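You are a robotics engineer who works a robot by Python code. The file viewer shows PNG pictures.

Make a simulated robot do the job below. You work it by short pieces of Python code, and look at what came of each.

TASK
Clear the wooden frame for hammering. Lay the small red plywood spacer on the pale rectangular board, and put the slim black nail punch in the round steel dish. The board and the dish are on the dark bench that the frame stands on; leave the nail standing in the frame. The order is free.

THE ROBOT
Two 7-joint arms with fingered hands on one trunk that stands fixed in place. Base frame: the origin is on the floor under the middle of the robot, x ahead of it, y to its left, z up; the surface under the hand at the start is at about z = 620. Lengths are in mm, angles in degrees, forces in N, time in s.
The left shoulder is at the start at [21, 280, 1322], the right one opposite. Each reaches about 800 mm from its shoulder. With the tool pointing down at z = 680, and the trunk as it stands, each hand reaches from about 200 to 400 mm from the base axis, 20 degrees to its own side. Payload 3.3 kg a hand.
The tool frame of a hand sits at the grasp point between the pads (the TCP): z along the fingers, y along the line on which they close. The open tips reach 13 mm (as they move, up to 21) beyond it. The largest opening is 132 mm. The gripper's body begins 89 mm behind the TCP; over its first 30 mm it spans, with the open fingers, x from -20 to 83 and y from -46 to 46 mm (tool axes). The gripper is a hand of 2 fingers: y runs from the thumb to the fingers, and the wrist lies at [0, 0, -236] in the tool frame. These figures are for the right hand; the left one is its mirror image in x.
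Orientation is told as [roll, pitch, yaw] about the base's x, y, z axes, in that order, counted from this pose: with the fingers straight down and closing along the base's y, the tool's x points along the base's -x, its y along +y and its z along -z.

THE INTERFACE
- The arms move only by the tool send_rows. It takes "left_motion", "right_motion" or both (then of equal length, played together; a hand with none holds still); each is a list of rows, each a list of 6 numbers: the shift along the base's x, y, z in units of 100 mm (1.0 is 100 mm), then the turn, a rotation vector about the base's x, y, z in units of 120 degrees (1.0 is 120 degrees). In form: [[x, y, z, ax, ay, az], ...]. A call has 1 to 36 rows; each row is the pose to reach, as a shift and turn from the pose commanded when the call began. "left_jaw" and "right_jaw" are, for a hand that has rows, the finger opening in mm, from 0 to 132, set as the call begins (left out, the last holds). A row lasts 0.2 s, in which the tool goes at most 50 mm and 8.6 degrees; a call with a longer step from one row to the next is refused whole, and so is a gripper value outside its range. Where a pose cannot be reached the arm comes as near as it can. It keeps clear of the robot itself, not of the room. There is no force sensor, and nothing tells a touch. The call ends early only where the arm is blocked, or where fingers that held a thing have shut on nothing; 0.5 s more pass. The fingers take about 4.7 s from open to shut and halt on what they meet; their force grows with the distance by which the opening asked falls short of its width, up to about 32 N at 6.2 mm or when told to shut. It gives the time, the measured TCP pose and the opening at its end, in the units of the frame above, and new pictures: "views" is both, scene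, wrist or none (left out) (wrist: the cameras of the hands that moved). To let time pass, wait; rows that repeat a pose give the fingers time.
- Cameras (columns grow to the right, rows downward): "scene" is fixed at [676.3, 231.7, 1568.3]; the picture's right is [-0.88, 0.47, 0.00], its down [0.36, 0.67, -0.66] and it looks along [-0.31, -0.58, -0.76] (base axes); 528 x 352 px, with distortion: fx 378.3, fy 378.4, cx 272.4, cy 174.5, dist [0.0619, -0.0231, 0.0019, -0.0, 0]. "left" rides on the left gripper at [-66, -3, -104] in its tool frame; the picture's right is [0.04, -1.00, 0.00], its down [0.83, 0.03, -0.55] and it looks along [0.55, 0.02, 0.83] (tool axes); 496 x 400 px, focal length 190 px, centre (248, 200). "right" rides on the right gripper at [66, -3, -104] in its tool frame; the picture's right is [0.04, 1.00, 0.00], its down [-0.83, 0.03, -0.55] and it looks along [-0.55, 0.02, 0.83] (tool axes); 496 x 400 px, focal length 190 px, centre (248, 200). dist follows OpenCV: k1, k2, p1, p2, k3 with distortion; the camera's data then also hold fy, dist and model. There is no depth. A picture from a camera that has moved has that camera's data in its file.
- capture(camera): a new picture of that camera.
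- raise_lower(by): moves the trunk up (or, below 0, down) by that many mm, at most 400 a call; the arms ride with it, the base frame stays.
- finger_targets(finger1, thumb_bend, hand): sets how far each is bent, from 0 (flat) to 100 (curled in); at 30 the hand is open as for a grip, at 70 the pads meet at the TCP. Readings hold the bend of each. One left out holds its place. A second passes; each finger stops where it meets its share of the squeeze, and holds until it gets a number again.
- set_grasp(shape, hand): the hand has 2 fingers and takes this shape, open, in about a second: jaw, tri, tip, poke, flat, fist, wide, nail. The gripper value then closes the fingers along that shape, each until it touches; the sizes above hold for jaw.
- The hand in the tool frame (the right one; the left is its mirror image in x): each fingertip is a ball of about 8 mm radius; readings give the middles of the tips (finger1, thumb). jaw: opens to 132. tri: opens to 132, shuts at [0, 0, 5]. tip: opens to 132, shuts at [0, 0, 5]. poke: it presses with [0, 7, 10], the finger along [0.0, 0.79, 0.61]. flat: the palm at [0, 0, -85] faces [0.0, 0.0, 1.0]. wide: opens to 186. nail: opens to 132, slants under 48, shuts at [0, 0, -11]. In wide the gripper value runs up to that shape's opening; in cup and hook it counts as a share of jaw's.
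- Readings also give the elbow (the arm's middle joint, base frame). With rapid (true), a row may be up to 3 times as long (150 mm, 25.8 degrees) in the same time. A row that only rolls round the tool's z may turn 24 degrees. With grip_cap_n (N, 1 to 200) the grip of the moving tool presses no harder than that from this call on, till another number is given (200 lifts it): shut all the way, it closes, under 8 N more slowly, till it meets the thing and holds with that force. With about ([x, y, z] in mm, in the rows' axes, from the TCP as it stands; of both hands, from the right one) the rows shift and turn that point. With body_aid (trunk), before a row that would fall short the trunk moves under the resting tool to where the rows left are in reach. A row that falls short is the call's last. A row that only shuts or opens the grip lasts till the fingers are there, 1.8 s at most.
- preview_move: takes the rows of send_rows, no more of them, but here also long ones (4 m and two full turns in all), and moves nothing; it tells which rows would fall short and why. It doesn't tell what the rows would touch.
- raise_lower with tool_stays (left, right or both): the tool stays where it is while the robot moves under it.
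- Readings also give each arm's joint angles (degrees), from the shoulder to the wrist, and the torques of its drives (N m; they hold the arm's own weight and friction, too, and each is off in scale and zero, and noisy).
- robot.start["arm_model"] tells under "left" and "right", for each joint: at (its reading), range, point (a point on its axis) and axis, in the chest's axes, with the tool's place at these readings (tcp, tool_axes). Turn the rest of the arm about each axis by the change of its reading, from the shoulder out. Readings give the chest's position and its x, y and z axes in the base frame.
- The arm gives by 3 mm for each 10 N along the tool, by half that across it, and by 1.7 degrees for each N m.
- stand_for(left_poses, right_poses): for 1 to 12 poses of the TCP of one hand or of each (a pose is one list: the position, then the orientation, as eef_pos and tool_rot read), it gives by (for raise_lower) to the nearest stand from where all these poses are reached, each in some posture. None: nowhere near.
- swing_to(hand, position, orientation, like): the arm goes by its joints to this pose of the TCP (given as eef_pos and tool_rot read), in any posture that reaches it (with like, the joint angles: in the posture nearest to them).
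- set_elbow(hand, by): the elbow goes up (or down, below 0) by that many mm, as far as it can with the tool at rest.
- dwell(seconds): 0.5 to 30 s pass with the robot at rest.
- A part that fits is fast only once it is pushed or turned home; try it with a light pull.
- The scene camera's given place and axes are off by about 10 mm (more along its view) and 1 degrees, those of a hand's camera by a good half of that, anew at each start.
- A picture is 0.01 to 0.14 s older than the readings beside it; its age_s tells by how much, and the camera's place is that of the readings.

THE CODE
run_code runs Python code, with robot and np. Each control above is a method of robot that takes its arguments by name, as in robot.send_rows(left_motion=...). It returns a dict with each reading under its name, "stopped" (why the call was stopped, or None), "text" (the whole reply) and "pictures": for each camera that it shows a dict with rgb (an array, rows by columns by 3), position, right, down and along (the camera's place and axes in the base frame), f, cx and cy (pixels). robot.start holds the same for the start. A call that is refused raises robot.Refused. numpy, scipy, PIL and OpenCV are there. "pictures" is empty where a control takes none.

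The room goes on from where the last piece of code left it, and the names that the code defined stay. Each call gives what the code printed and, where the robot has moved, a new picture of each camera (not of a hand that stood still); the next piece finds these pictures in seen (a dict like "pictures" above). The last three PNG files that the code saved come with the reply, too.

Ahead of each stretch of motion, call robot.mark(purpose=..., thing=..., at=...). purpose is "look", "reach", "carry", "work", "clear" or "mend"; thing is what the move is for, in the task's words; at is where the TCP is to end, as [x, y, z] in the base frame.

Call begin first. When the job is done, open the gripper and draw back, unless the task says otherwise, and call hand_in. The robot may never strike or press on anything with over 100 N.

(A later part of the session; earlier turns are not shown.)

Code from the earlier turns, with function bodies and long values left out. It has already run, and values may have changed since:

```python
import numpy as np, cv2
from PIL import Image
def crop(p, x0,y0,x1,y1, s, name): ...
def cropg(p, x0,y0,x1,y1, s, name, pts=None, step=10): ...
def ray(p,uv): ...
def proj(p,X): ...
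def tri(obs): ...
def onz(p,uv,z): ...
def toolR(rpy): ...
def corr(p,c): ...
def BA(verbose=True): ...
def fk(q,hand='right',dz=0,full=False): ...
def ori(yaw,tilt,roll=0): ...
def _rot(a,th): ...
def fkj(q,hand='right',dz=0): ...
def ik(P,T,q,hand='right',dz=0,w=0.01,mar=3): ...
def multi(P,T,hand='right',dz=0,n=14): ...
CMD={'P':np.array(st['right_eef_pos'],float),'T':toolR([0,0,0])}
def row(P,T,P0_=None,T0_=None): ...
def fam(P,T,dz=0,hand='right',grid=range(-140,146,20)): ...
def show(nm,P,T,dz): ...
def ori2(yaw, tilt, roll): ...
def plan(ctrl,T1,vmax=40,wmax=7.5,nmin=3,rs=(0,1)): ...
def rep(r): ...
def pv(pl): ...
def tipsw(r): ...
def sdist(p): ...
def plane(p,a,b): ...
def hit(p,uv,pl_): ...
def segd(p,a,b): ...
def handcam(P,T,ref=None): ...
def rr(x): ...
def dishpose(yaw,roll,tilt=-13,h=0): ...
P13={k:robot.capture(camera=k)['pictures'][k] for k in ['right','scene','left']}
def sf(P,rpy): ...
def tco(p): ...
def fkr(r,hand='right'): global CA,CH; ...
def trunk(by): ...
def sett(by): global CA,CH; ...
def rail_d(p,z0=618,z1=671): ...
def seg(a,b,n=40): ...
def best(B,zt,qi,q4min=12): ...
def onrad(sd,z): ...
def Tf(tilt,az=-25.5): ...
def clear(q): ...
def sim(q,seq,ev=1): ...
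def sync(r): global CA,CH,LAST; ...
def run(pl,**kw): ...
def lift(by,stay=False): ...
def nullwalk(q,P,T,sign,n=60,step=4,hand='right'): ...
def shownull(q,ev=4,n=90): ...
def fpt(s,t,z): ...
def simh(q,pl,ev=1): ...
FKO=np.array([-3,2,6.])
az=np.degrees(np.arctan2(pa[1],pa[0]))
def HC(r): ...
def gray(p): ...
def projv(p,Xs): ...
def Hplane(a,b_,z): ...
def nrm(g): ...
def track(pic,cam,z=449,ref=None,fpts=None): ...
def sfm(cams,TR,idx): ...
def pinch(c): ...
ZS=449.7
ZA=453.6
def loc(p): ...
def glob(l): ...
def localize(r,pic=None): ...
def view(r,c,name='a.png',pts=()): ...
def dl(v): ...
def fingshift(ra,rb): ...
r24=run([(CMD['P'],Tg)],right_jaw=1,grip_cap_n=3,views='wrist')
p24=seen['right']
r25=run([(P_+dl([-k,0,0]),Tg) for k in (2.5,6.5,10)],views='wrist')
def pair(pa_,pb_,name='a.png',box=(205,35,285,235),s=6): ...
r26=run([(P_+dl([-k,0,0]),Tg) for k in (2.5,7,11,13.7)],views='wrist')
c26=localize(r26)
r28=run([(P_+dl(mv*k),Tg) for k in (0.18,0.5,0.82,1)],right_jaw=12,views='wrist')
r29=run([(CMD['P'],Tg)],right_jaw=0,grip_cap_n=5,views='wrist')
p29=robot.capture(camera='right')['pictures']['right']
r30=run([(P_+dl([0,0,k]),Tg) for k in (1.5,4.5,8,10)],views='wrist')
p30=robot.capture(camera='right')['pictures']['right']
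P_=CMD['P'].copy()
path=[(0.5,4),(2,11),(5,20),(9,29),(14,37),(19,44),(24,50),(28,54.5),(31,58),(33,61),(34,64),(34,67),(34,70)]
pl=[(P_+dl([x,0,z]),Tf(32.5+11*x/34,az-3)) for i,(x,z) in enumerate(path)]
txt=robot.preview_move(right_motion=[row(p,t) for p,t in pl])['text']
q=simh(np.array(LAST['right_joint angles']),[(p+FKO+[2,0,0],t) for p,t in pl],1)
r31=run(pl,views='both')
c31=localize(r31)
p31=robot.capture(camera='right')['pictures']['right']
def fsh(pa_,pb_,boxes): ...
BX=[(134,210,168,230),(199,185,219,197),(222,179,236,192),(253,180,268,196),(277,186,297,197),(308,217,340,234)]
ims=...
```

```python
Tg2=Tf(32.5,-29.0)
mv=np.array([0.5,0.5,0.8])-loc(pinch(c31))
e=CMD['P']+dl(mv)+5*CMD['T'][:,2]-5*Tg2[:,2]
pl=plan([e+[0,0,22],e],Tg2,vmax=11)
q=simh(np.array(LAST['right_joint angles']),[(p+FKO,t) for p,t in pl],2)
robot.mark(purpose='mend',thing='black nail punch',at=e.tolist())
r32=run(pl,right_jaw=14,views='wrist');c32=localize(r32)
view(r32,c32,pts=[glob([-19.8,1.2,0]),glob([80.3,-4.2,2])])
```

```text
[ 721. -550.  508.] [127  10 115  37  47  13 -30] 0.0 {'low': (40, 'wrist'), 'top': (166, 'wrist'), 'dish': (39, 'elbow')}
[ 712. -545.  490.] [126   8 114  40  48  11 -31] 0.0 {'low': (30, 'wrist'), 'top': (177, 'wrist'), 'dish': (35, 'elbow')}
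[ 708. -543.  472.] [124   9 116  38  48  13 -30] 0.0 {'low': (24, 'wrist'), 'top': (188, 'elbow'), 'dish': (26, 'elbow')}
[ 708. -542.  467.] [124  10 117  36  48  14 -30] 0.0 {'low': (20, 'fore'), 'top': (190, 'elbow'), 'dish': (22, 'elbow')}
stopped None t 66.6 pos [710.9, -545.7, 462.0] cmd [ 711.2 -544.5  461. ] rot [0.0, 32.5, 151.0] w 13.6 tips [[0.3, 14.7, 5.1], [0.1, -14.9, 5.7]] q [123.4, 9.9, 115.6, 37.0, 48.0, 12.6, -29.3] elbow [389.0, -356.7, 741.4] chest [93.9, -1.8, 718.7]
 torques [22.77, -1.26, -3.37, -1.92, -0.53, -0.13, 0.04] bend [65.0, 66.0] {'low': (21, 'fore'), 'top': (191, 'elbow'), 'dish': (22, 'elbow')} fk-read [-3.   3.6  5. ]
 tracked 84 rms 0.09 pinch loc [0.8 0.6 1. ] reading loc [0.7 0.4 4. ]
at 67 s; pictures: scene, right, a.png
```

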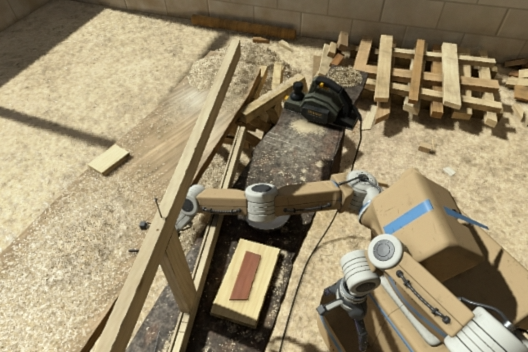

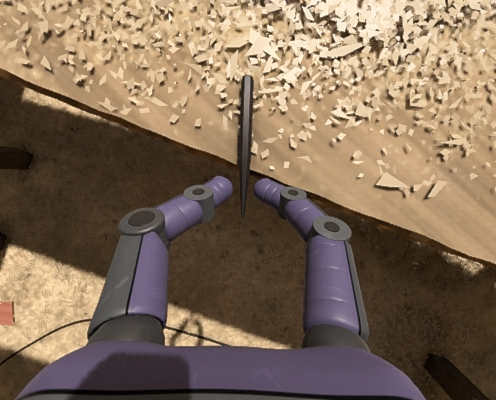

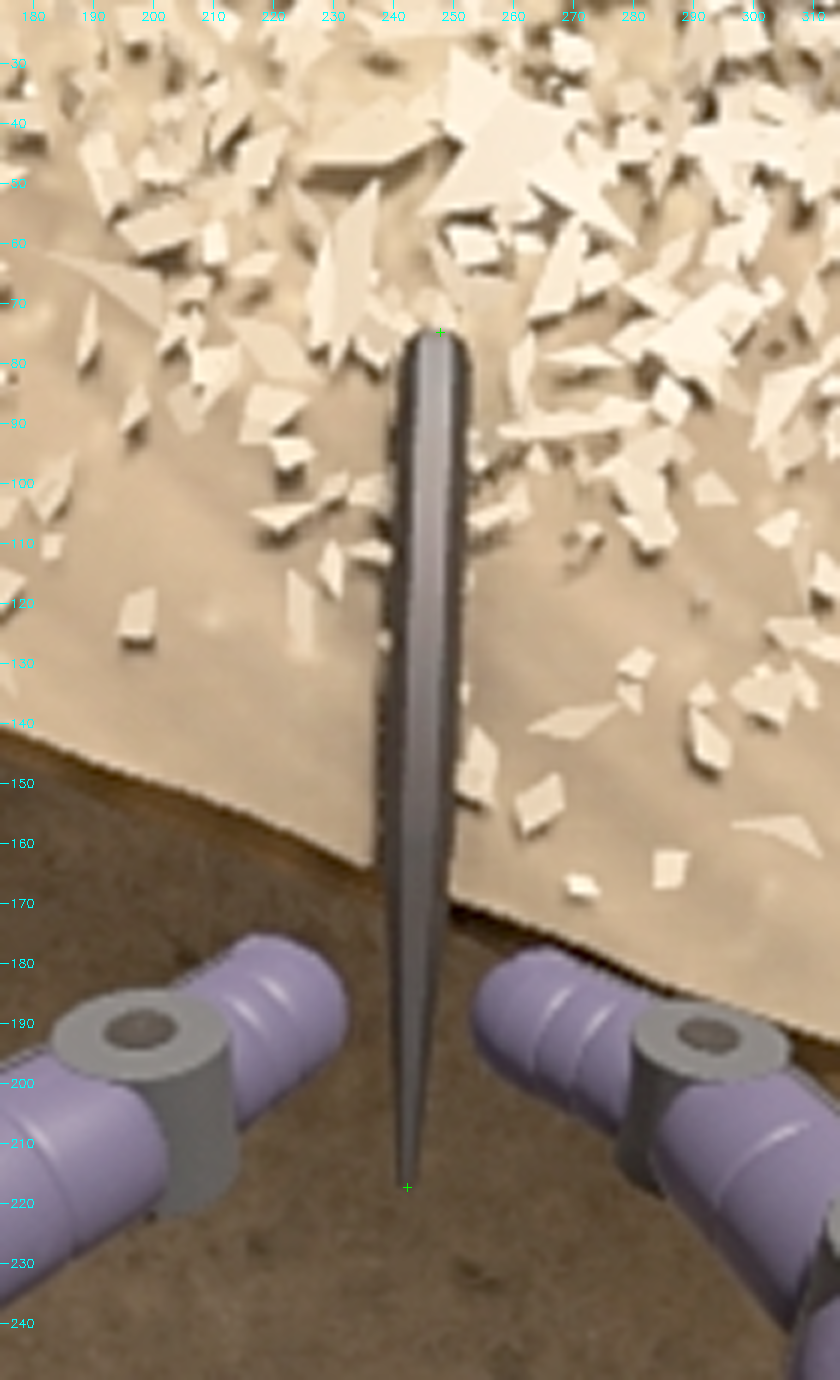

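```python
gf=gray(r26['pictures']['right']).astype(float)
edge=[]
for u in list(range(200,236,6))+list(range(254,440,6)):
    v0=int(round(142+(u-243)*0.40));col=gf[v0-9:v0+9,u];th=(np.median(col[:4])+col.min())/2;k=np.argmax(col<th)
    v=v0-9+k-1+(col[k-1]-th)/(col[k-1]-col[k]);edge.append(loc(onz(c26,(u,v),ZS)))
edge=np.array(edge);print(edge[:,:2].round(1).tolist())
def xe(l): return np.interp(-l,-edge[:,1],edge[:,0])
for l in [0,-30,-50,-80,-110]:
    for zt in [5,-11]:
        q,cl,ti,er=best(glob([xe(l)+7,l,2.6+3])+FKO,zt,[115,20,100,25,50,0,-20],q4min=33);print(l,round(xe(l),1),zt,q,round(cl-4,1),round(ti,1),clear(q))
```

```text
[[29.6, 30.7], [27.8, 26.3], [26.3, 21.9], [24.6, 17.6], [22.6, 13.2], [20.3, 8.8], [13.7, -8.8], [12.0, -13.2], [10.4, -17.6], [8.6, -22.0], [6.4, -26.5], [4.3, -30.9], [2.7, -35.3], [1.1, -39.8], [-0.4, -44.2], [-2.0, -48.7], [-3.5, -53.1], [-5.4, -57.6], [-7.6, -62.1], [-9.8, -66.6], [-11.7, -71.0], [-13.9, -75.5], [-15.9, -80.0], [-17.4, -84.5], [-19.1, -89.0], [-20.7, -93.6], [-22.3, -98.1], [-23.8, -102.6], [-25.7, -107.1], [-27.2, -111.7], [-29.0, -116.2], [-30.5, -120.8], [-32.1, -125.3], [-34.1, -129.9], [-35.7, -134.5], [-38.0, -139.0], [-40.0, -143.6]]
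0 17.0 5 [122.   12.9 119.7  33.   42.2  11.4 -34.2] 37.9 37.4 {'low': (9, 'fore'), 'top': (196, 'elbow'), 'dish': (12, 'elbow')}
0 17.0 -11 [120.5  13.7 126.2  33.   35.4  11.8 -39.3] 19.2 39.9 {'low': (-10, 'fore'), 'top': (204, 'elbow'), 'dish': (3, 'elbow')}
-30 4.7 5 [122.7  16.  116.7  33.   47.8  10.4 -34.5] 46.7 34.7 {'low': (18, 'fore'), 'top': (190, 'elbow'), 'dish': (17, 'elbow')}
-30 4.7 -11 [121.2  16.5 121.8  33.   42.   10.7 -38.2] 29.3 36.8 {'low': (0, 'fore'), 'top': (198, 'elbow'), 'dish': (7, 'elbow')}
-50 -2.5 5 [123.2  18.1 115.2  33.   50.5   9.8 -35.4] 50.8 33.3 {'low': (22, 'fore'), 'top': (187, 'elbow'), 'dish': (19, 'elbow')}
-50 -2.5 -11 [121.6  18.6 119.7  33.   45.3   9.8 -38.4] 34.0 35.3 {'low': (5, 'fore'), 'top': (195, 'elbow'), 'dish': (9, 'elbow')}
-80 -15.9 5 [123.8  21.2 112.7  33.   54.9   8.8 -36.7] 57.0 31.1 {'low': (28, 'fore'), 'top': (183, 'elbow'), 'dish': (22, 'elbow')}
-80 -15.9 -11 [122.1  21.6 116.5  33.   50.3   8.6 -38.9] 40.9 32.9 {'low': (12, 'fore'), 'top': (191, 'elbow'), 'dish': (13, 'elbow')}
-110 -26.7 5 [124.3  24.5 111.1  33.   57.7   7.6 -38.8] 60.3 29.9 {'low': (31, 'fore'), 'top': (180, 'elbow'), 'dish': (24, 'elbow')}
-110 -26.7 -11 [122.5  24.8 114.5  33.   53.5   7.3 -40.6] 44.6 31.6 {'low': (16, 'fore'), 'top': (188, 'elbow'), 'dish': (14, 'elbow')}
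at 67 s; pictures: none, as the robot has not moved
```

```python
r33=run([(CMD['P']+[0,0,-0.9],Tg2)])
r33=run([(CMD['P'],Tg2)],right_jaw=1,grip_cap_n=3.5,views='wrist');c33=localize(r33)
P_=CMD['P'].copy()
pl=plan([P_+dl([-9,-24,0]),P_+dl([-14,-34,0]),P_+dl([-20,-35,0])],Tg2,vmax=6)
q=simh(np.array(LAST['right_joint angles']),[(p+FKO,t) for p,t in pl],2);pv(pl)
p33=robot.capture(camera='right')['pictures']['right']
pair(r32['pictures']['right'],p33,box=(205,60,285,235),s=7)
print(fsh(p29,p33,BX))
```

```text
stopped None t 67.0 pos [710.2, -543.9, 460.5] cmd [ 711.2 -544.5  460.1] rot [0.0, 32.5, 151.0] w 13.6 tips [[0.3, 14.7, 5.1], [0.1, -14.9, 5.7]] q [123.4, 9.7, 115.4, 37.5, 47.9, 12.1, -29.4] elbow [388.0, -352.3, 739.4] chest [93.9, -1.8, 718.7]
 torques [23.16, -1.9, -4.02, -1.59, -0.54, -0.23, 0.01] bend [65.0, 66.0] {'low': (20, 'fore'), 'top': (191, 'elbow'), 'dish': (22, 'elbow')} fk-read [-2.3  1.4  6.5]
stopped None t 68.1 pos [710.5, -544.2, 460.5] cmd [ 711.2 -544.5  460.1] rot [0.0, 32.5, 151.0] w 1.0 tips [[0.2, 9.8, 5.2], [0.3, -9.2, 4.9]] q [123.3, 9.9, 115.6, 37.1, 47.9, 12.4, -29.3] elbow [392.3, -351.4, 738.0] chest [93.9, -1.8, 718.7]
 torques [23.54, -1.61, -3.75, -1.59, -0.53, -0.26, 0.0] bend [69.0, 70.0] {'low': (20, 'fore'), 'top': (191, 'elbow'), 'dish': (21, 'elbow')} fk-read [-2.7  1.8  5.5]
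 tracked 81 rms 0.09 pinch loc [ 0.7  0.3 -0.4] reading loc [-0.5  1.2  2.8]
[ 705. -545.  466.] [123  10 115  38  48  12 -30] 0.0 {'low': (20, 'fore'), 'top': (190, 'elbow'), 'dish': (22, 'elbow')}
[ 697. -553.  466.] [124   9 114  41  49   9 -31] 0.0 {'low': (21, 'wrist'), 'top': (188, 'elbow'), 'dish': (25, 'elbow')}
[ 689. -560.  466.] [124   9 113  45  50   7 -33] 0.0 {'low': (20, 'wrist'), 'top': (187, 'elbow'), 'dish': (28, 'elbow')}
[ 682. -564.  466.] [125   8 112  48  50   5 -34] 0.0 {'low': (18, 'wrist'), 'top': (186, 'elbow'), 'dish': (30, 'elbow')}
[ 677. -565.  466.] [125   8 111  50  50   4 -35] 0.0 {'low': (16, 'wrist'), 'top': (185, 'elbow'), 'dish': (32, 'elbow')}
[ 675. -565.  466.] [125   7 111  51  51   3 -36] 0.0 {'low': (15, 'wrist'), 'top': (185, 'elbow'), 'dish': (33, 'elbow')}
every row is in reach
right fingertips at the last pose, as now bent (base frame): [[676.0, -576.0, 457.0], [685.0, -560.0, 457.0]]
[0.76, -0.05, 0.71, 0.07, 0.87, 0.12, -1.99, 0.21, -10.89, 8.69, -2.24, -0.38]
at 68 s; pictures: scene, right, a.png
```

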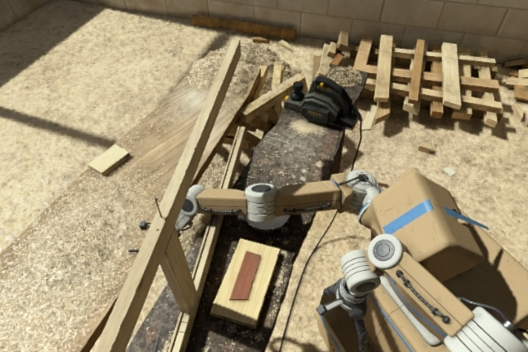

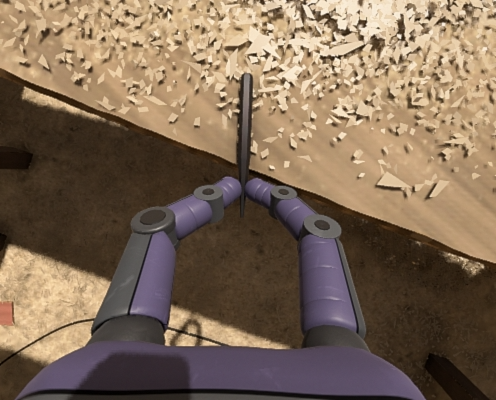

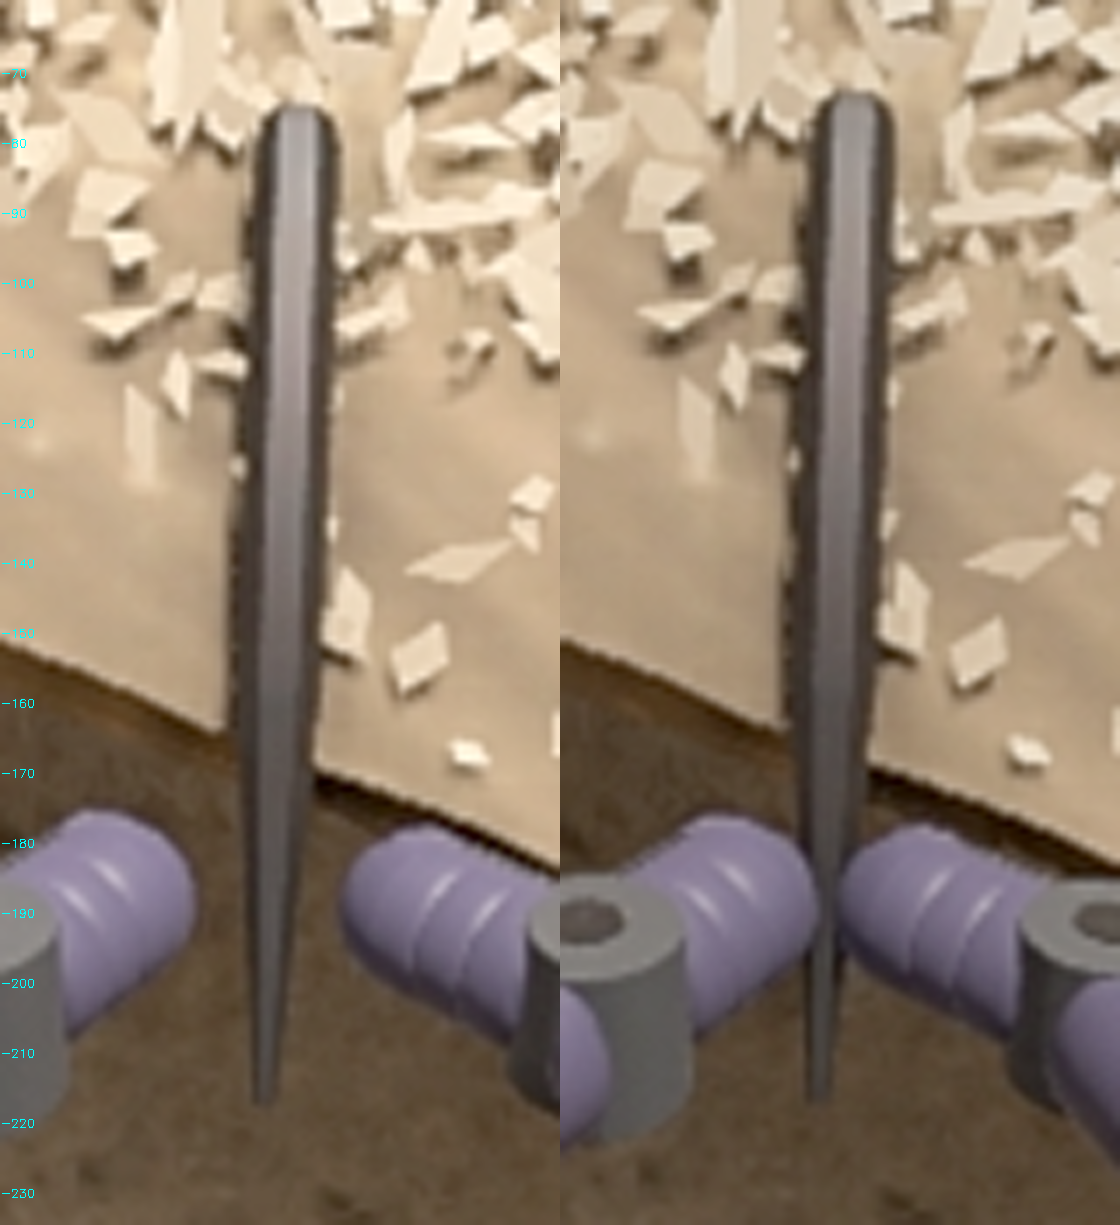

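```python
r34=run(pl,views='wrist');c34=localize(r34)
p34=robot.capture(camera='right')['pictures']['right']
pair(p33,p34,box=(205,60,285,235),s=7)
print(fsh(p29,p34,BX))
```

```text
stopped None t 71.1 pos [678.0, -565.8, 462.2] cmd [ 677.8 -567.1  460.1] rot [0.0, 32.5, 151.0] w 1.0 tips [[0.2, 9.8, 5.2], [0.3, -9.2, 4.9]] q [125.0, 6.8, 110.3, 51.7, 50.8, 2.6, -35.5] elbow [392.2, -342.2, 751.6] chest [93.8, -1.8, 718.7]
 torques [22.12, -1.36, -4.81, -1.68, -0.56, -0.19, 0.05] bend [69.0, 70.0] {'low': (14, 'wrist'), 'top': (185, 'elbow'), 'dish': (33, 'elbow')} fk-read [-3.3  0.6  5.2]
 tracked 61 rms 0.11 pinch loc [-19.3 -34.1   1.3] reading loc [-20.2 -32.5   4.5]
[0.78, -0.09, 0.85, 0.13, 1.0, 0.23, -1.79, -0.0, 8.42, -8.05, -2.22, -0.35]
at 71 s; pictures: scene, right, a.png
```

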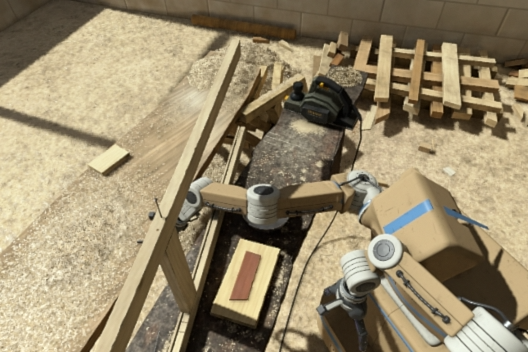

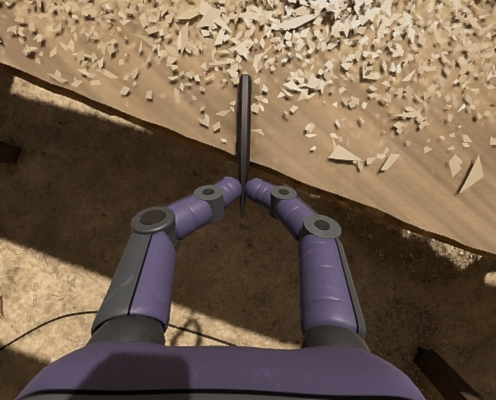

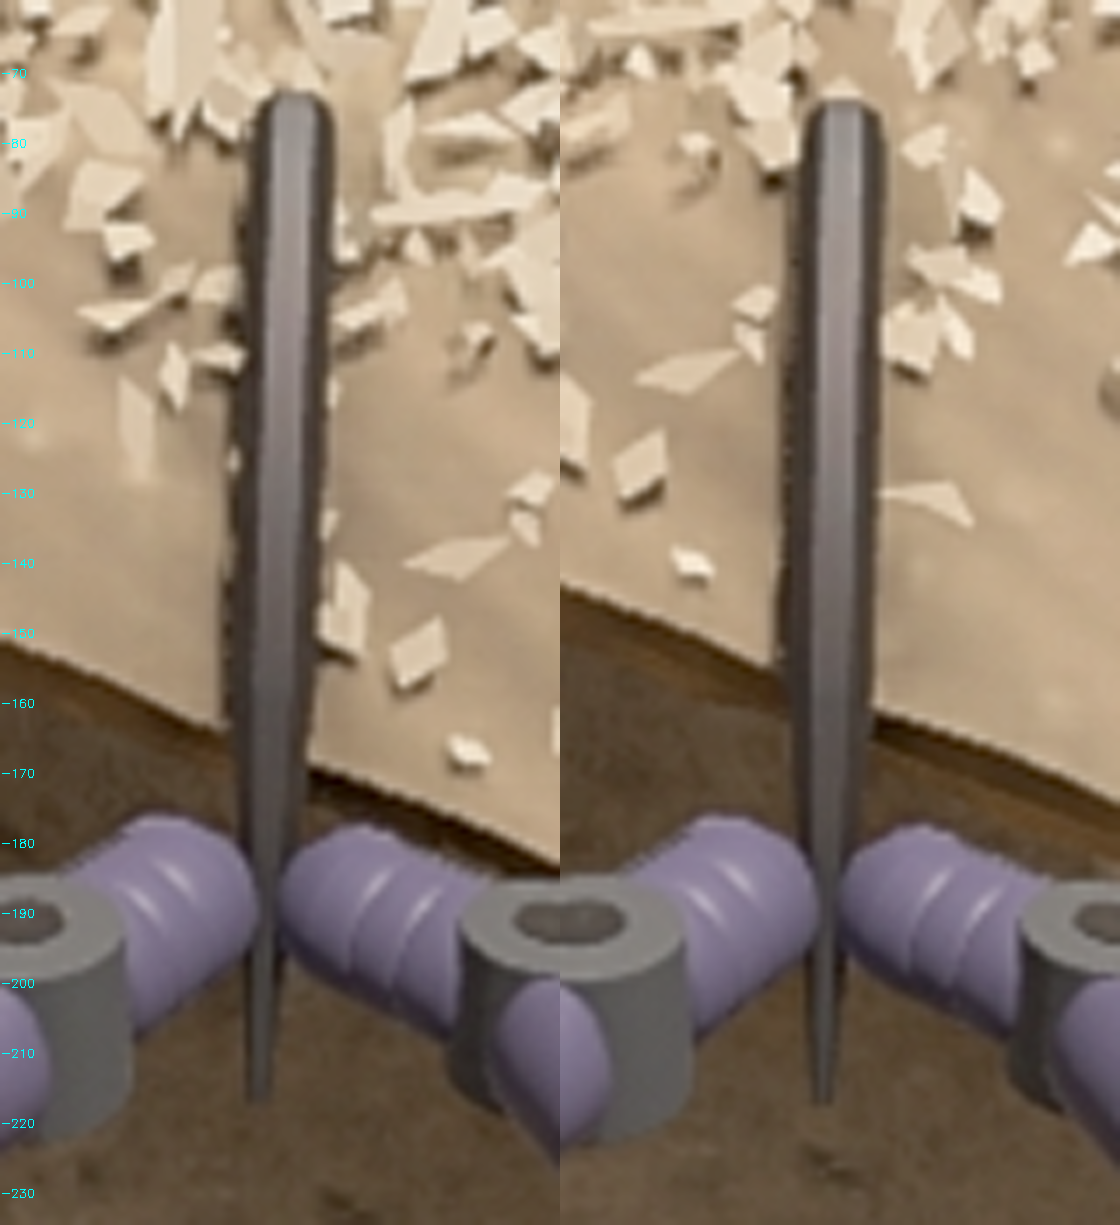

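```python
r35=run([(CMD['P'],Tg2)],right_jaw=17,views='wrist');c35=localize(r35)
p35=robot.capture(camera='right')['pictures']['right']
pair(p34,p35,box=(205,60,285,235),s=7)
lt=loc(onz(c35,(242.2,217.2),ZA));lb=loc(onz(c35,(245.6,73.5),ZA+2));print(lt,lb)
la=(lb-lt)*[1,1,0];la/=np.linalg.norm(la);az3=-26.1+np.degrees(np.arctan2(la[1],la[0]));print(az3)
Tg3=Tf(37,az3)
tgt=lt+59.5*la+[0,0.5,6]
e=CMD['P']+dl(tgt-loc(pinch(c35)))+5*CMD['T'][:,2]-5*Tg3[:,2]
pl=plan([CMD['P']+dl([4,0,12]),e+dl([-6,0,7]),e],Tg3,vmax=9)
q=simh(np.array(LAST['right_joint angles']),[(p+FKO,t) for p,t in pl+[(e-[0,0,4],Tg3)]],1);pv(pl)
```

```text
stopped None t 72.1 pos [678.1, -565.7, 462.1] cmd [ 677.8 -567.1  460.1] rot [0.0, 32.5, 151.0] w 17.6 tips [[0.3, 17.6, 4.8], [0.0, -17.5, 3.3]] q [125.0, 6.8, 110.3, 51.7, 50.8, 2.6, -35.5] elbow [392.2, -342.2, 751.6] chest [93.8, -1.8, 718.7]
 torques [22.57, -1.69, -5.01, -1.46, -0.45, -0.22, 0.01] bend [65.0, 64.0] {'low': (14, 'wrist'), 'top': (185, 'elbow'), 'dish': (33, 'elbow')} fk-read [-3.4  0.5  5.3]
 tracked 61 rms 0.11 pinch loc [-19.2 -34.    1.1] reading loc [-20.7 -32.1   5.2]
[-39.7 -33.3   0. ] [ 61.3 -37.3   2. ]
-28.340955598351112
[ 676. -566.  469.] [125   7 110  51  51   3 -35] 0.0 {'low': (16, 'wrist'), 'top': (185, 'elbow'), 'dish': (33, 'elbow')}
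[ 679. -567.  472.] [125   7 110  50  50   3 -35] 0.0 {'low': (18, 'wrist'), 'top': (184, 'elbow'), 'dish': (33, 'elbow')}
[ 684. -570.  474.] [125   8 111  48  50   4 -35] 0.0 {'low': (21, 'wrist'), 'top': (184, 'elbow'), 'dish': (32, 'elbow')}
[ 691. -574.  476.] [125  10 112  45  49   5 -34] 0.0 {'low': (23, 'wrist'), 'top': (185, 'elbow'), 'dish': (29, 'elbow')}
[ 698. -577.  475.] [124  12 113  41  48   6 -33] 0.0 {'low': (24, 'fore'), 'top': (186, 'elbow'), 'dish': (25, 'elbow')}
[ 704. -580.  474.] [123  13 114  38  47   7 -32] 0.0 {'low': (20, 'fore'), 'top': (189, 'elbow'), 'dish': (20, 'elbow')}
[ 707. -582.  472.] [122  14 114  36  46   8 -32] 0.0 {'low': (16, 'fore'), 'top': (192, 'elbow'), 'dish': (17, 'elbow')}
[ 709. -583.  471.] [122  14 114  35  46   8 -32] 0.0 {'low': (14, 'fore'), 'top': (193, 'elbow'), 'dish': (15, 'elbow')}
[ 709. -583.  467.] [121  14 115  35  45   7 -32] 0.0 {'low': (10, 'fore'), 'top': (195, 'elbow'), 'dish': (12, 'elbow')}
every row is in reach
right fingertips at the last pose, as now bent (base frame): [[707.0, -601.0, 461.0], [722.0, -571.0, 462.0]]
at 72 s; pictures: scene, right, a.png
```

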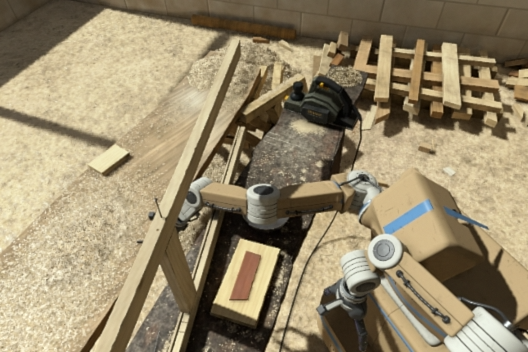

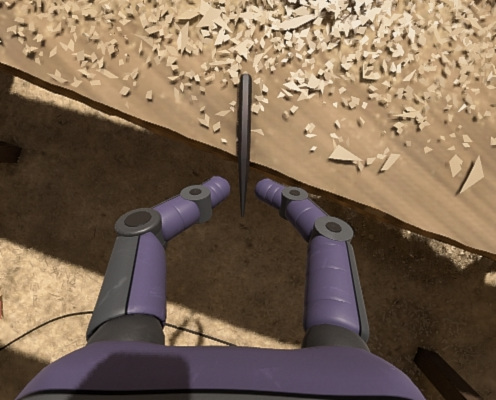

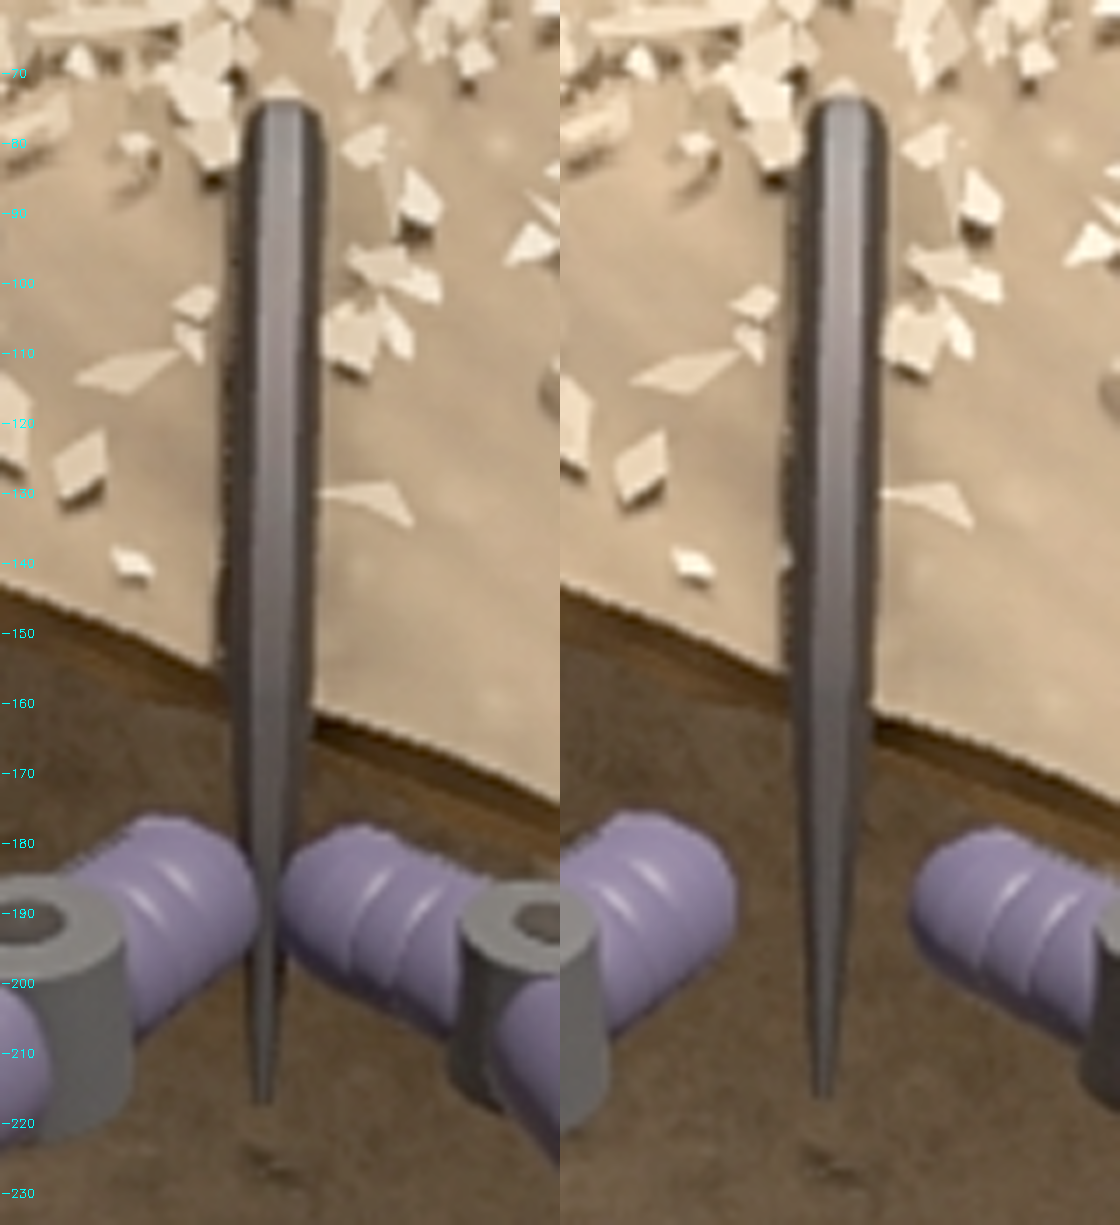

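```python
r36=run(pl,right_jaw=14,views='both');c36=localize(r36)
view(r36,c36,pts=[glob(lt),glob(lb),glob(lt+60*la)])
cropg(r36['pictures']['scene'],110,140,370,290,5,'b.png')
```

```text
stopped None t 74.9 pos [712.0, -585.2, 464.5] cmd [ 712.  -585.1  464.8] rot [-0.2, 36.9, 151.5] w 13.4 tips [[0.0, 15.4, 4.7], [-0.6, -16.7, 4.7]] q [121.8, 14.1, 113.6, 35.3, 45.7, 6.8, -31.3] elbow [381.9, -377.2, 733.8] chest [93.8, -1.9, 718.7]
 torques [23.31, -1.85, -3.72, -1.57, -0.51, -0.24, 0.0] bend [66.0, 66.0] {'low': (14, 'fore'), 'top': (194, 'elbow'), 'dish': (14, 'elbow')} fk-read [-2.9  1.5  6.3]
 tracked 135 rms 0.09 pinch loc [ 20.4 -35.8   5.1] reading loc [ 18.6 -34.    7. ]
at 75 s; pictures: scene, right, a.png, b.png
```

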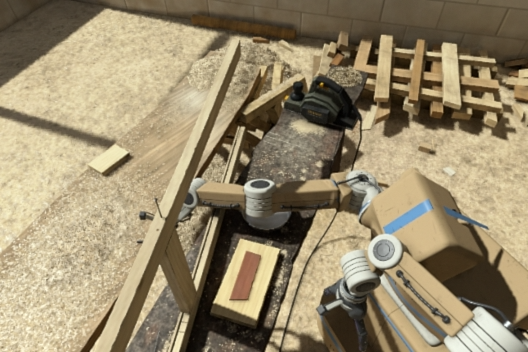

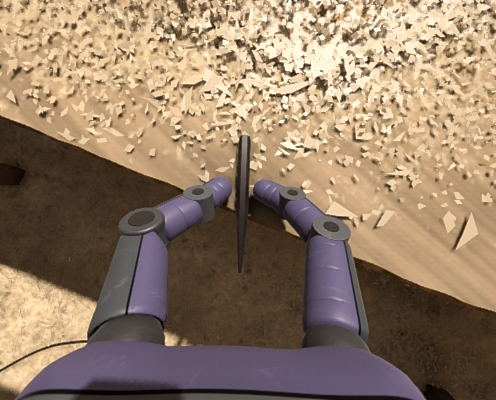

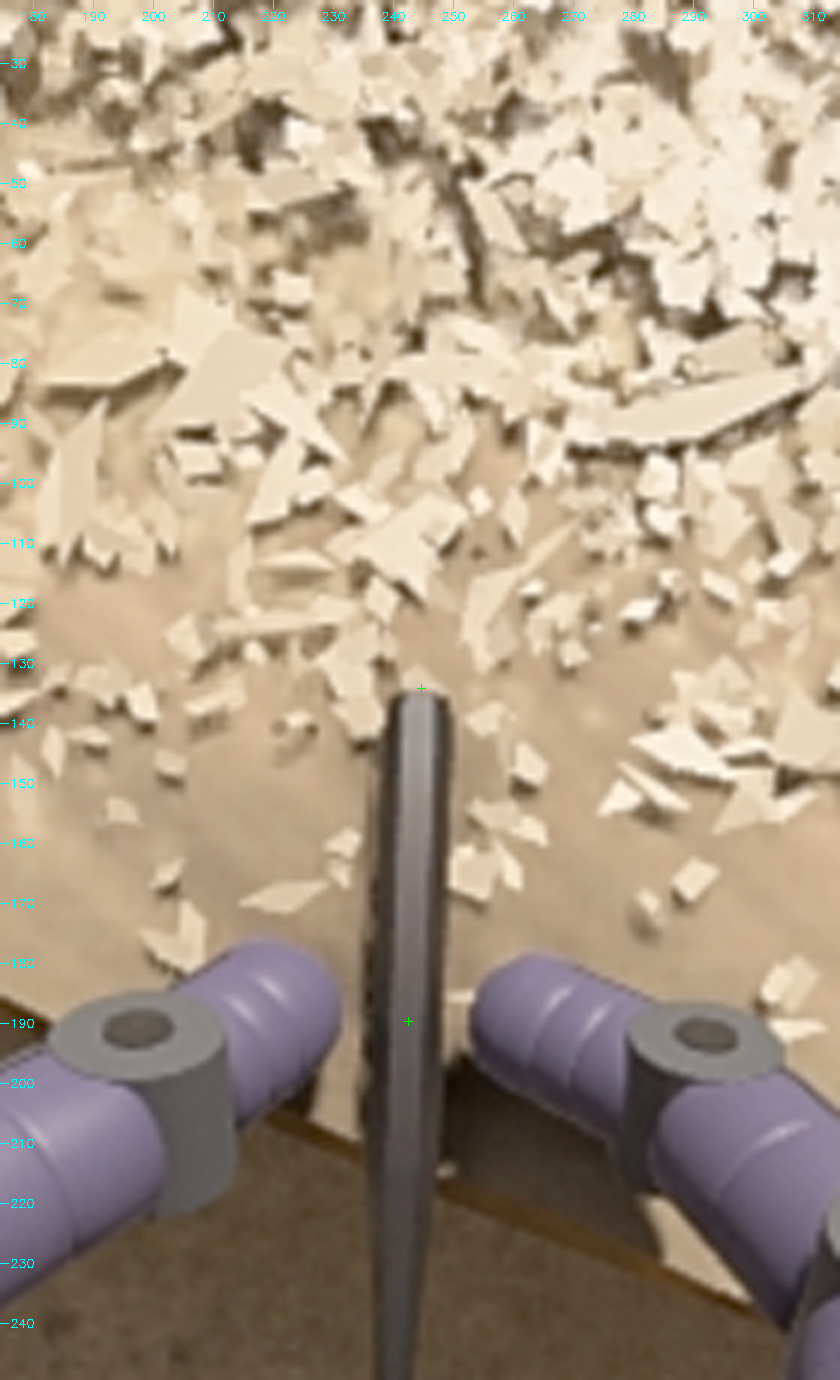

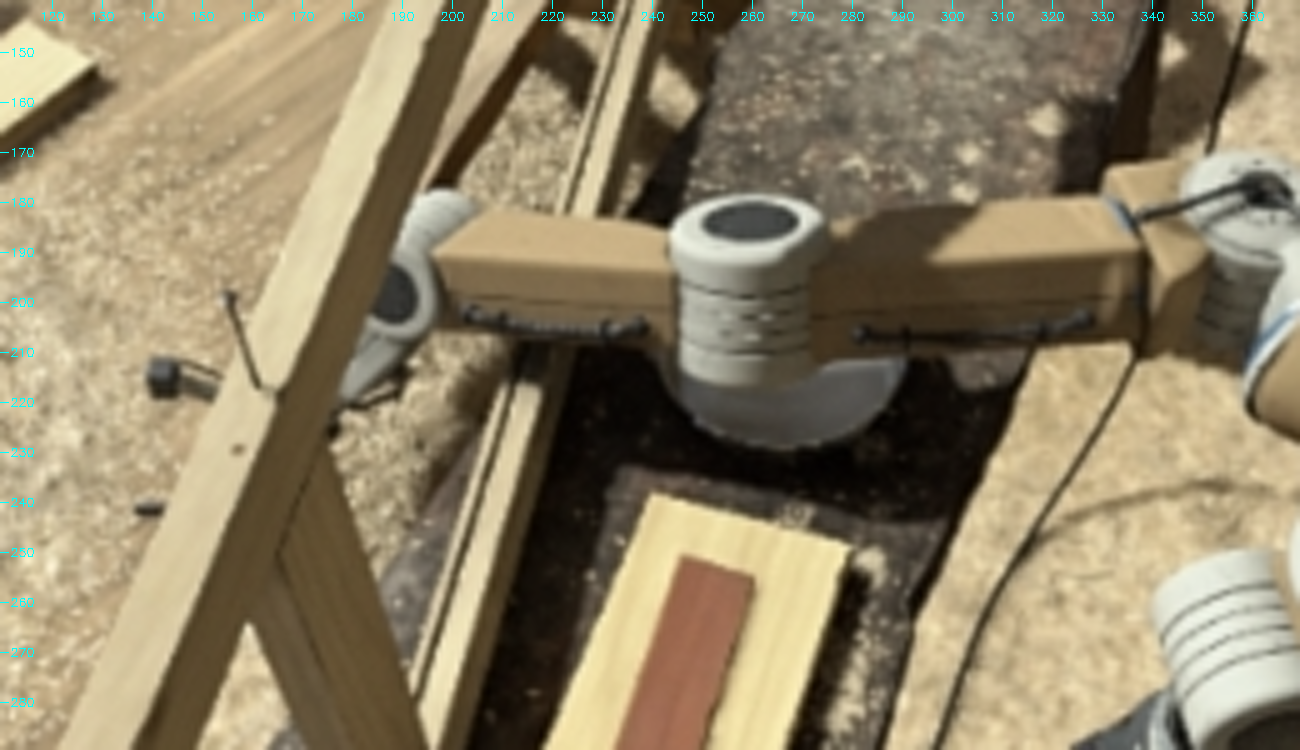

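```python
P_=CMD['P'].copy()
r37=run([(P_+dl([0,0.3,-2.2]),Tg3),(P_+dl([0,0.5,-3.6]),Tg3)],views='wrist')
p37=robot.capture(camera='right')['pictures']['right'];c37=localize(r37,p37)
pair(r36['pictures']['right'],p37,box=(195,120,295,280),s=7)
print(fsh(r36['pictures']['right'],p37,[(124,212,160,232),(187,186,208,197),(282,187,303,198),(316,219,346,236)]))
```

```text
stopped None t 75.5 pos [711.9, -584.2, 464.8] cmd [ 712.2 -584.7  461.2] rot [-0.1, 37.2, 151.5] w 13.5 tips [[0.0, 15.4, 4.7], [0.4, -14.9, 4.8]] q [121.7, 13.7, 113.5, 35.8, 45.5, 6.3, -31.3] elbow [384.3, -375.7, 733.5] chest [93.5, -1.7, 718.9]
 torques [18.56, -1.74, -3.21, -1.01, 0.0, 0.13, -0.04] bend [66.0, 66.0] {'low': (13, 'fore'), 'top': (194, 'elbow'), 'dish': (14, 'elbow')} fk-read [-2.1  2.3  5.9]
 tracked 135 rms 0.09 pinch loc [ 20.2 -34.6   4.2] reading loc [ 18.5 -34.1   7.5]
[0.13, -0.04, 0.38, 0.17, 0.34, 0.12, -0.15, -0.16]
at 76 s; pictures: scene, a.png
```

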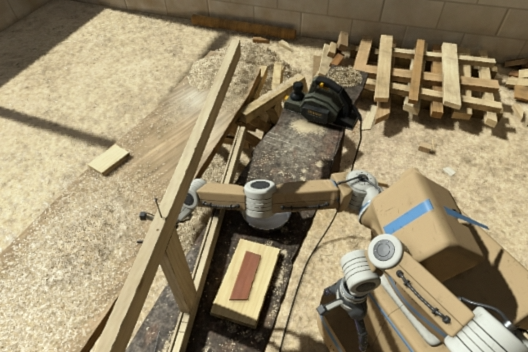

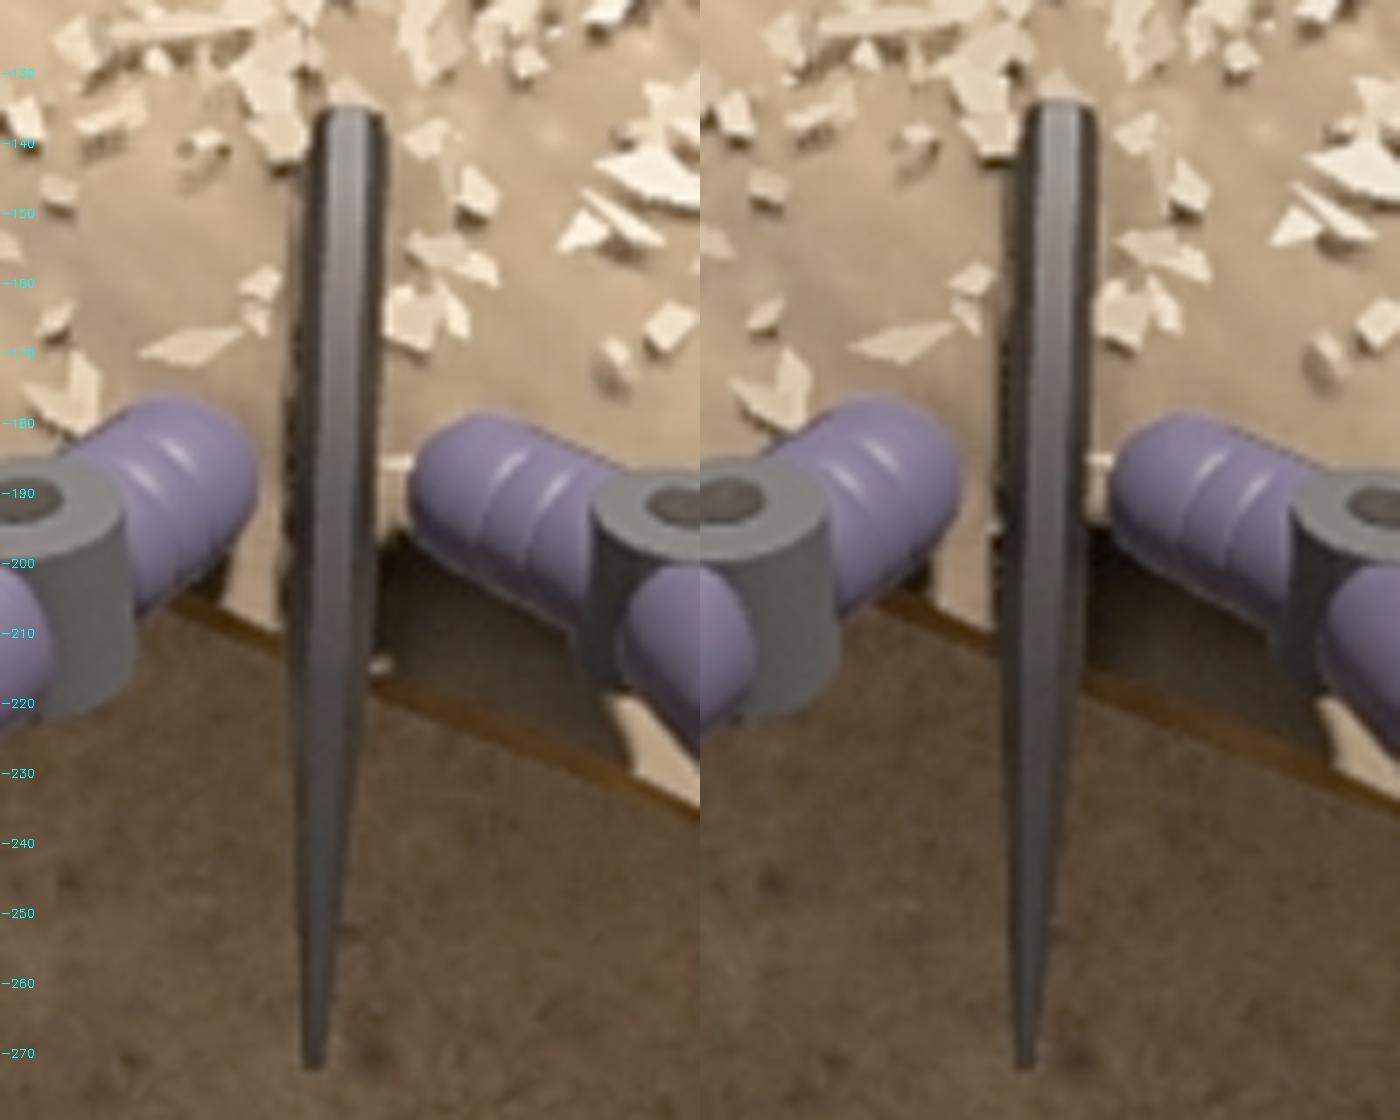

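```python
r38=run([(CMD['P']+dl([0,-0.5,2.3]),Tg3)])
r38=run([(CMD['P'],Tg3)],right_jaw=0,grip_cap_n=5,views='wrist')
p38=robot.capture(camera='right')['pictures']['right'];c38=localize(r38,p38)
pair(r38['pictures']['right'],p38,box=(195,120,295,280),s=7)
print(fsh(p29,r38['pictures']['right'],BX));print(fsh(p29,p38,BX))
```

```text
stopped None t 76.0 pos [711.5, -584.4, 465.1] cmd [ 712.  -585.1  463.5] rot [-0.1, 37.1, 151.6] w 13.2 tips [[0.0, 15.4, 4.7], [0.7, -15.9, 5.7]] q [121.8, 13.7, 113.3, 36.0, 45.7, 6.2, -31.4] elbow [386.0, -373.8, 732.4] chest [93.7, -1.8, 718.7]
 torques [21.57, -0.75, -3.75, -1.06, -0.17, 0.02, -0.04] bend [66.0, 66.0] {'low': (13, 'fore'), 'top': (194, 'elbow'), 'dish': (14, 'elbow')} fk-read [-2.5  1.6  5.7]
stopped None t 77.3 pos [711.1, -584.8, 465.5] cmd [ 712.  -585.1  463.5] rot [-0.1, 37.1, 151.6] w 2.2 tips [[0.1, 8.1, 3.6], [-0.2, -7.6, 4.9]] q [121.8, 13.7, 113.3, 36.0, 45.7, 6.2, -31.4] elbow [386.0, -373.8, 732.4] chest [93.6, -1.7, 718.8]
 torques [20.8, -1.45, -3.41, -0.83, -0.13, 0.12, 0.01] bend [70.0, 70.0] {'low': (14, 'fore'), 'top': (194, 'elbow'), 'dish': (15, 'elbow')} fk-read [-2.2  2.1  5.5]
 tracked 135 rms 0.1 pinch loc [ 19.6 -35.8   4.8] reading loc [ 17.5 -34.9   8.5]
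[0.93, -0.13, 1.69, 0.61, 1.72, 0.28, -3.88, 0.77, -3.36, -0.01, -3.42, -1.15]
[0.95, -0.14, 1.67, 0.6, 1.71, 0.3, -3.89, 0.76, -3.36, -0.03, -3.4, -1.14]
at 77 s; pictures: scene, right, a.png
```

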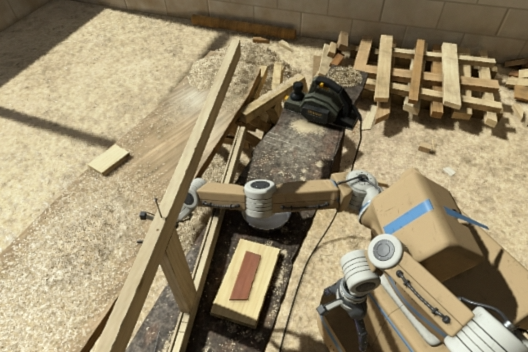

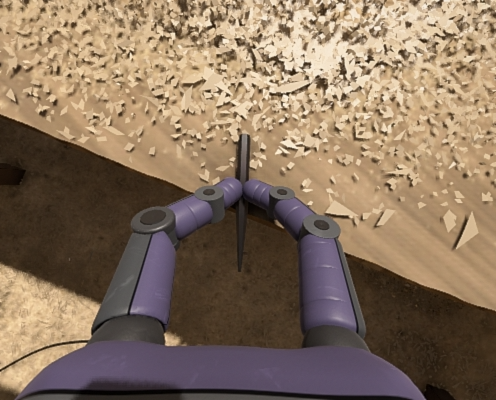

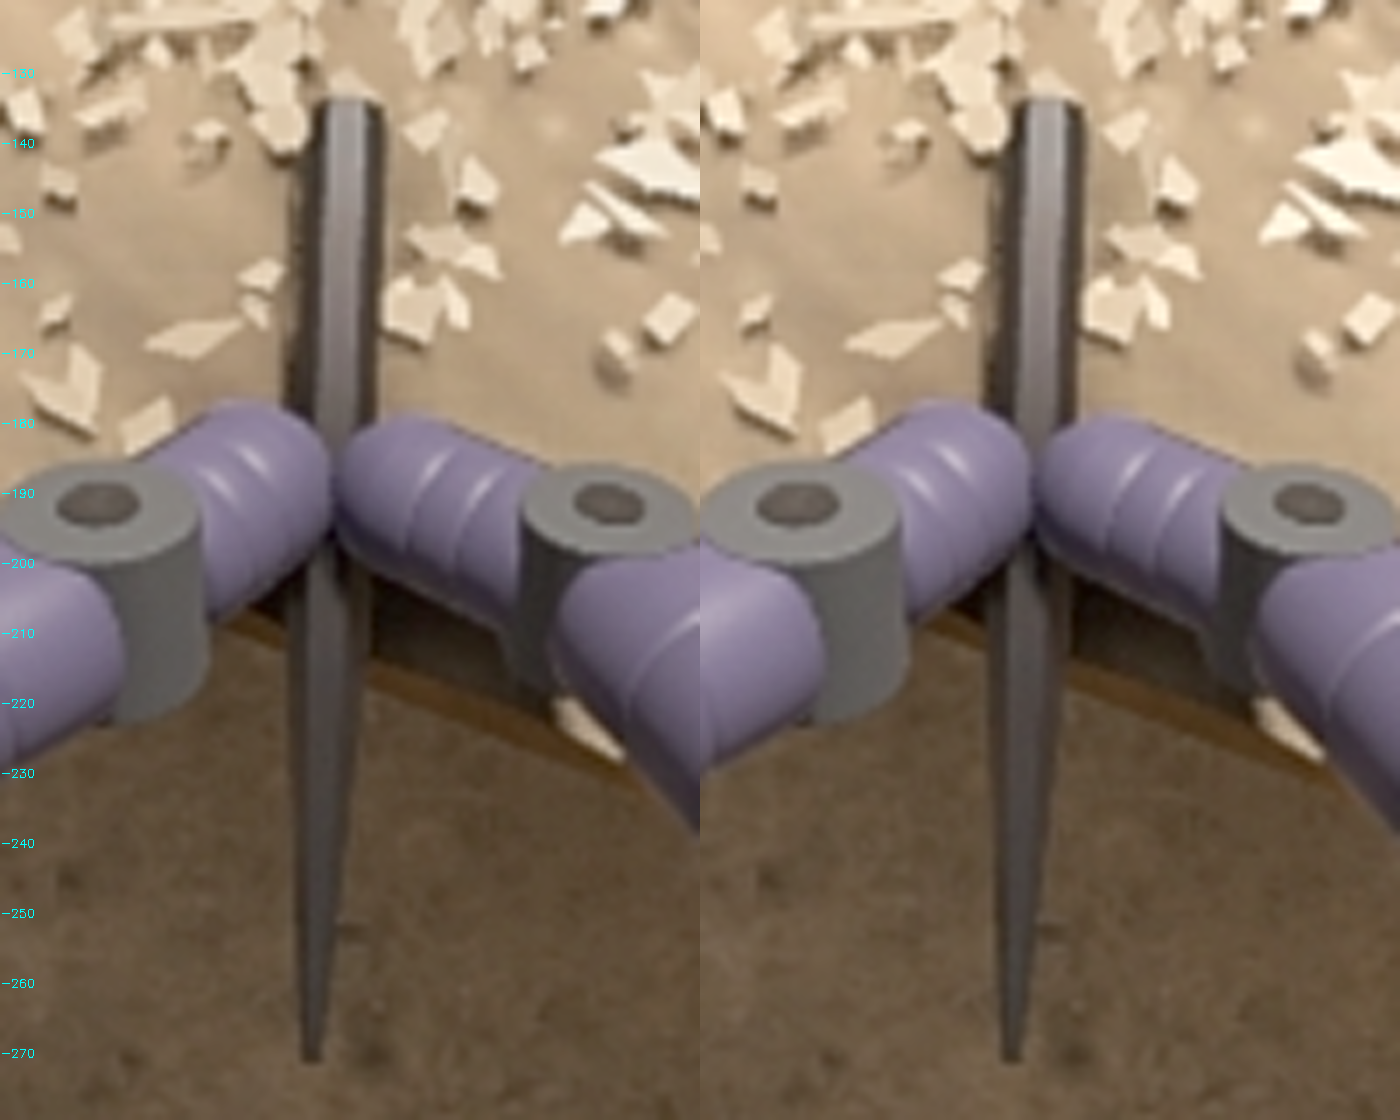

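```python
P_=CMD['P'].copy()
r39=run([(P_+dl([0,0,k]),Tg3) for k in (1.5,4,7,9)],views='wrist')
p39=robot.capture(camera='right')['pictures']['right'];c39=localize(r39,p39)
pair(p38,p39,box=(195,120,295,280),s=7)
print(fsh(p29,r39['pictures']['right'],BX));print(fsh(p29,p39,BX))
```

```text
stopped None t 78.6 pos [711.5, -585.7, 473.2] cmd [ 712.  -585.1  472.5] rot [-0.1, 36.9, 151.6] w 0.1 tips [[0.0, 7.0, 4.7], [0.4, -5.8, 3.7]] q [122.8, 14.0, 113.0, 35.5, 46.5, 7.1, -31.3] elbow [384.5, -378.1, 736.8] chest [93.8, -1.9, 718.7]
 torques [22.89, -1.81, -3.71, -1.6, -0.56, -0.27, 0.03] bend [71.0, 70.0] {'low': (21, 'fore'), 'top': (189, 'elbow'), 'dish': (19, 'elbow')} fk-read [-2.2  1.7  6.5]
 tracked 139 rms 0.09 pinch loc [ 20.3 -35.5  13. ] reading loc [ 18.4 -35.9  16.4]
[3.79, -0.37, 4.39, 0.58, 4.25, 0.47, -5.96, 0.34, -5.64, -0.22, -5.98, -1.09]
[3.78, -0.39, 4.41, 0.59, 4.26, 0.41, -5.89, 0.39, -5.65, -0.22, -5.97, -1.08]
at 79 s; pictures: scene, right, a.png
```

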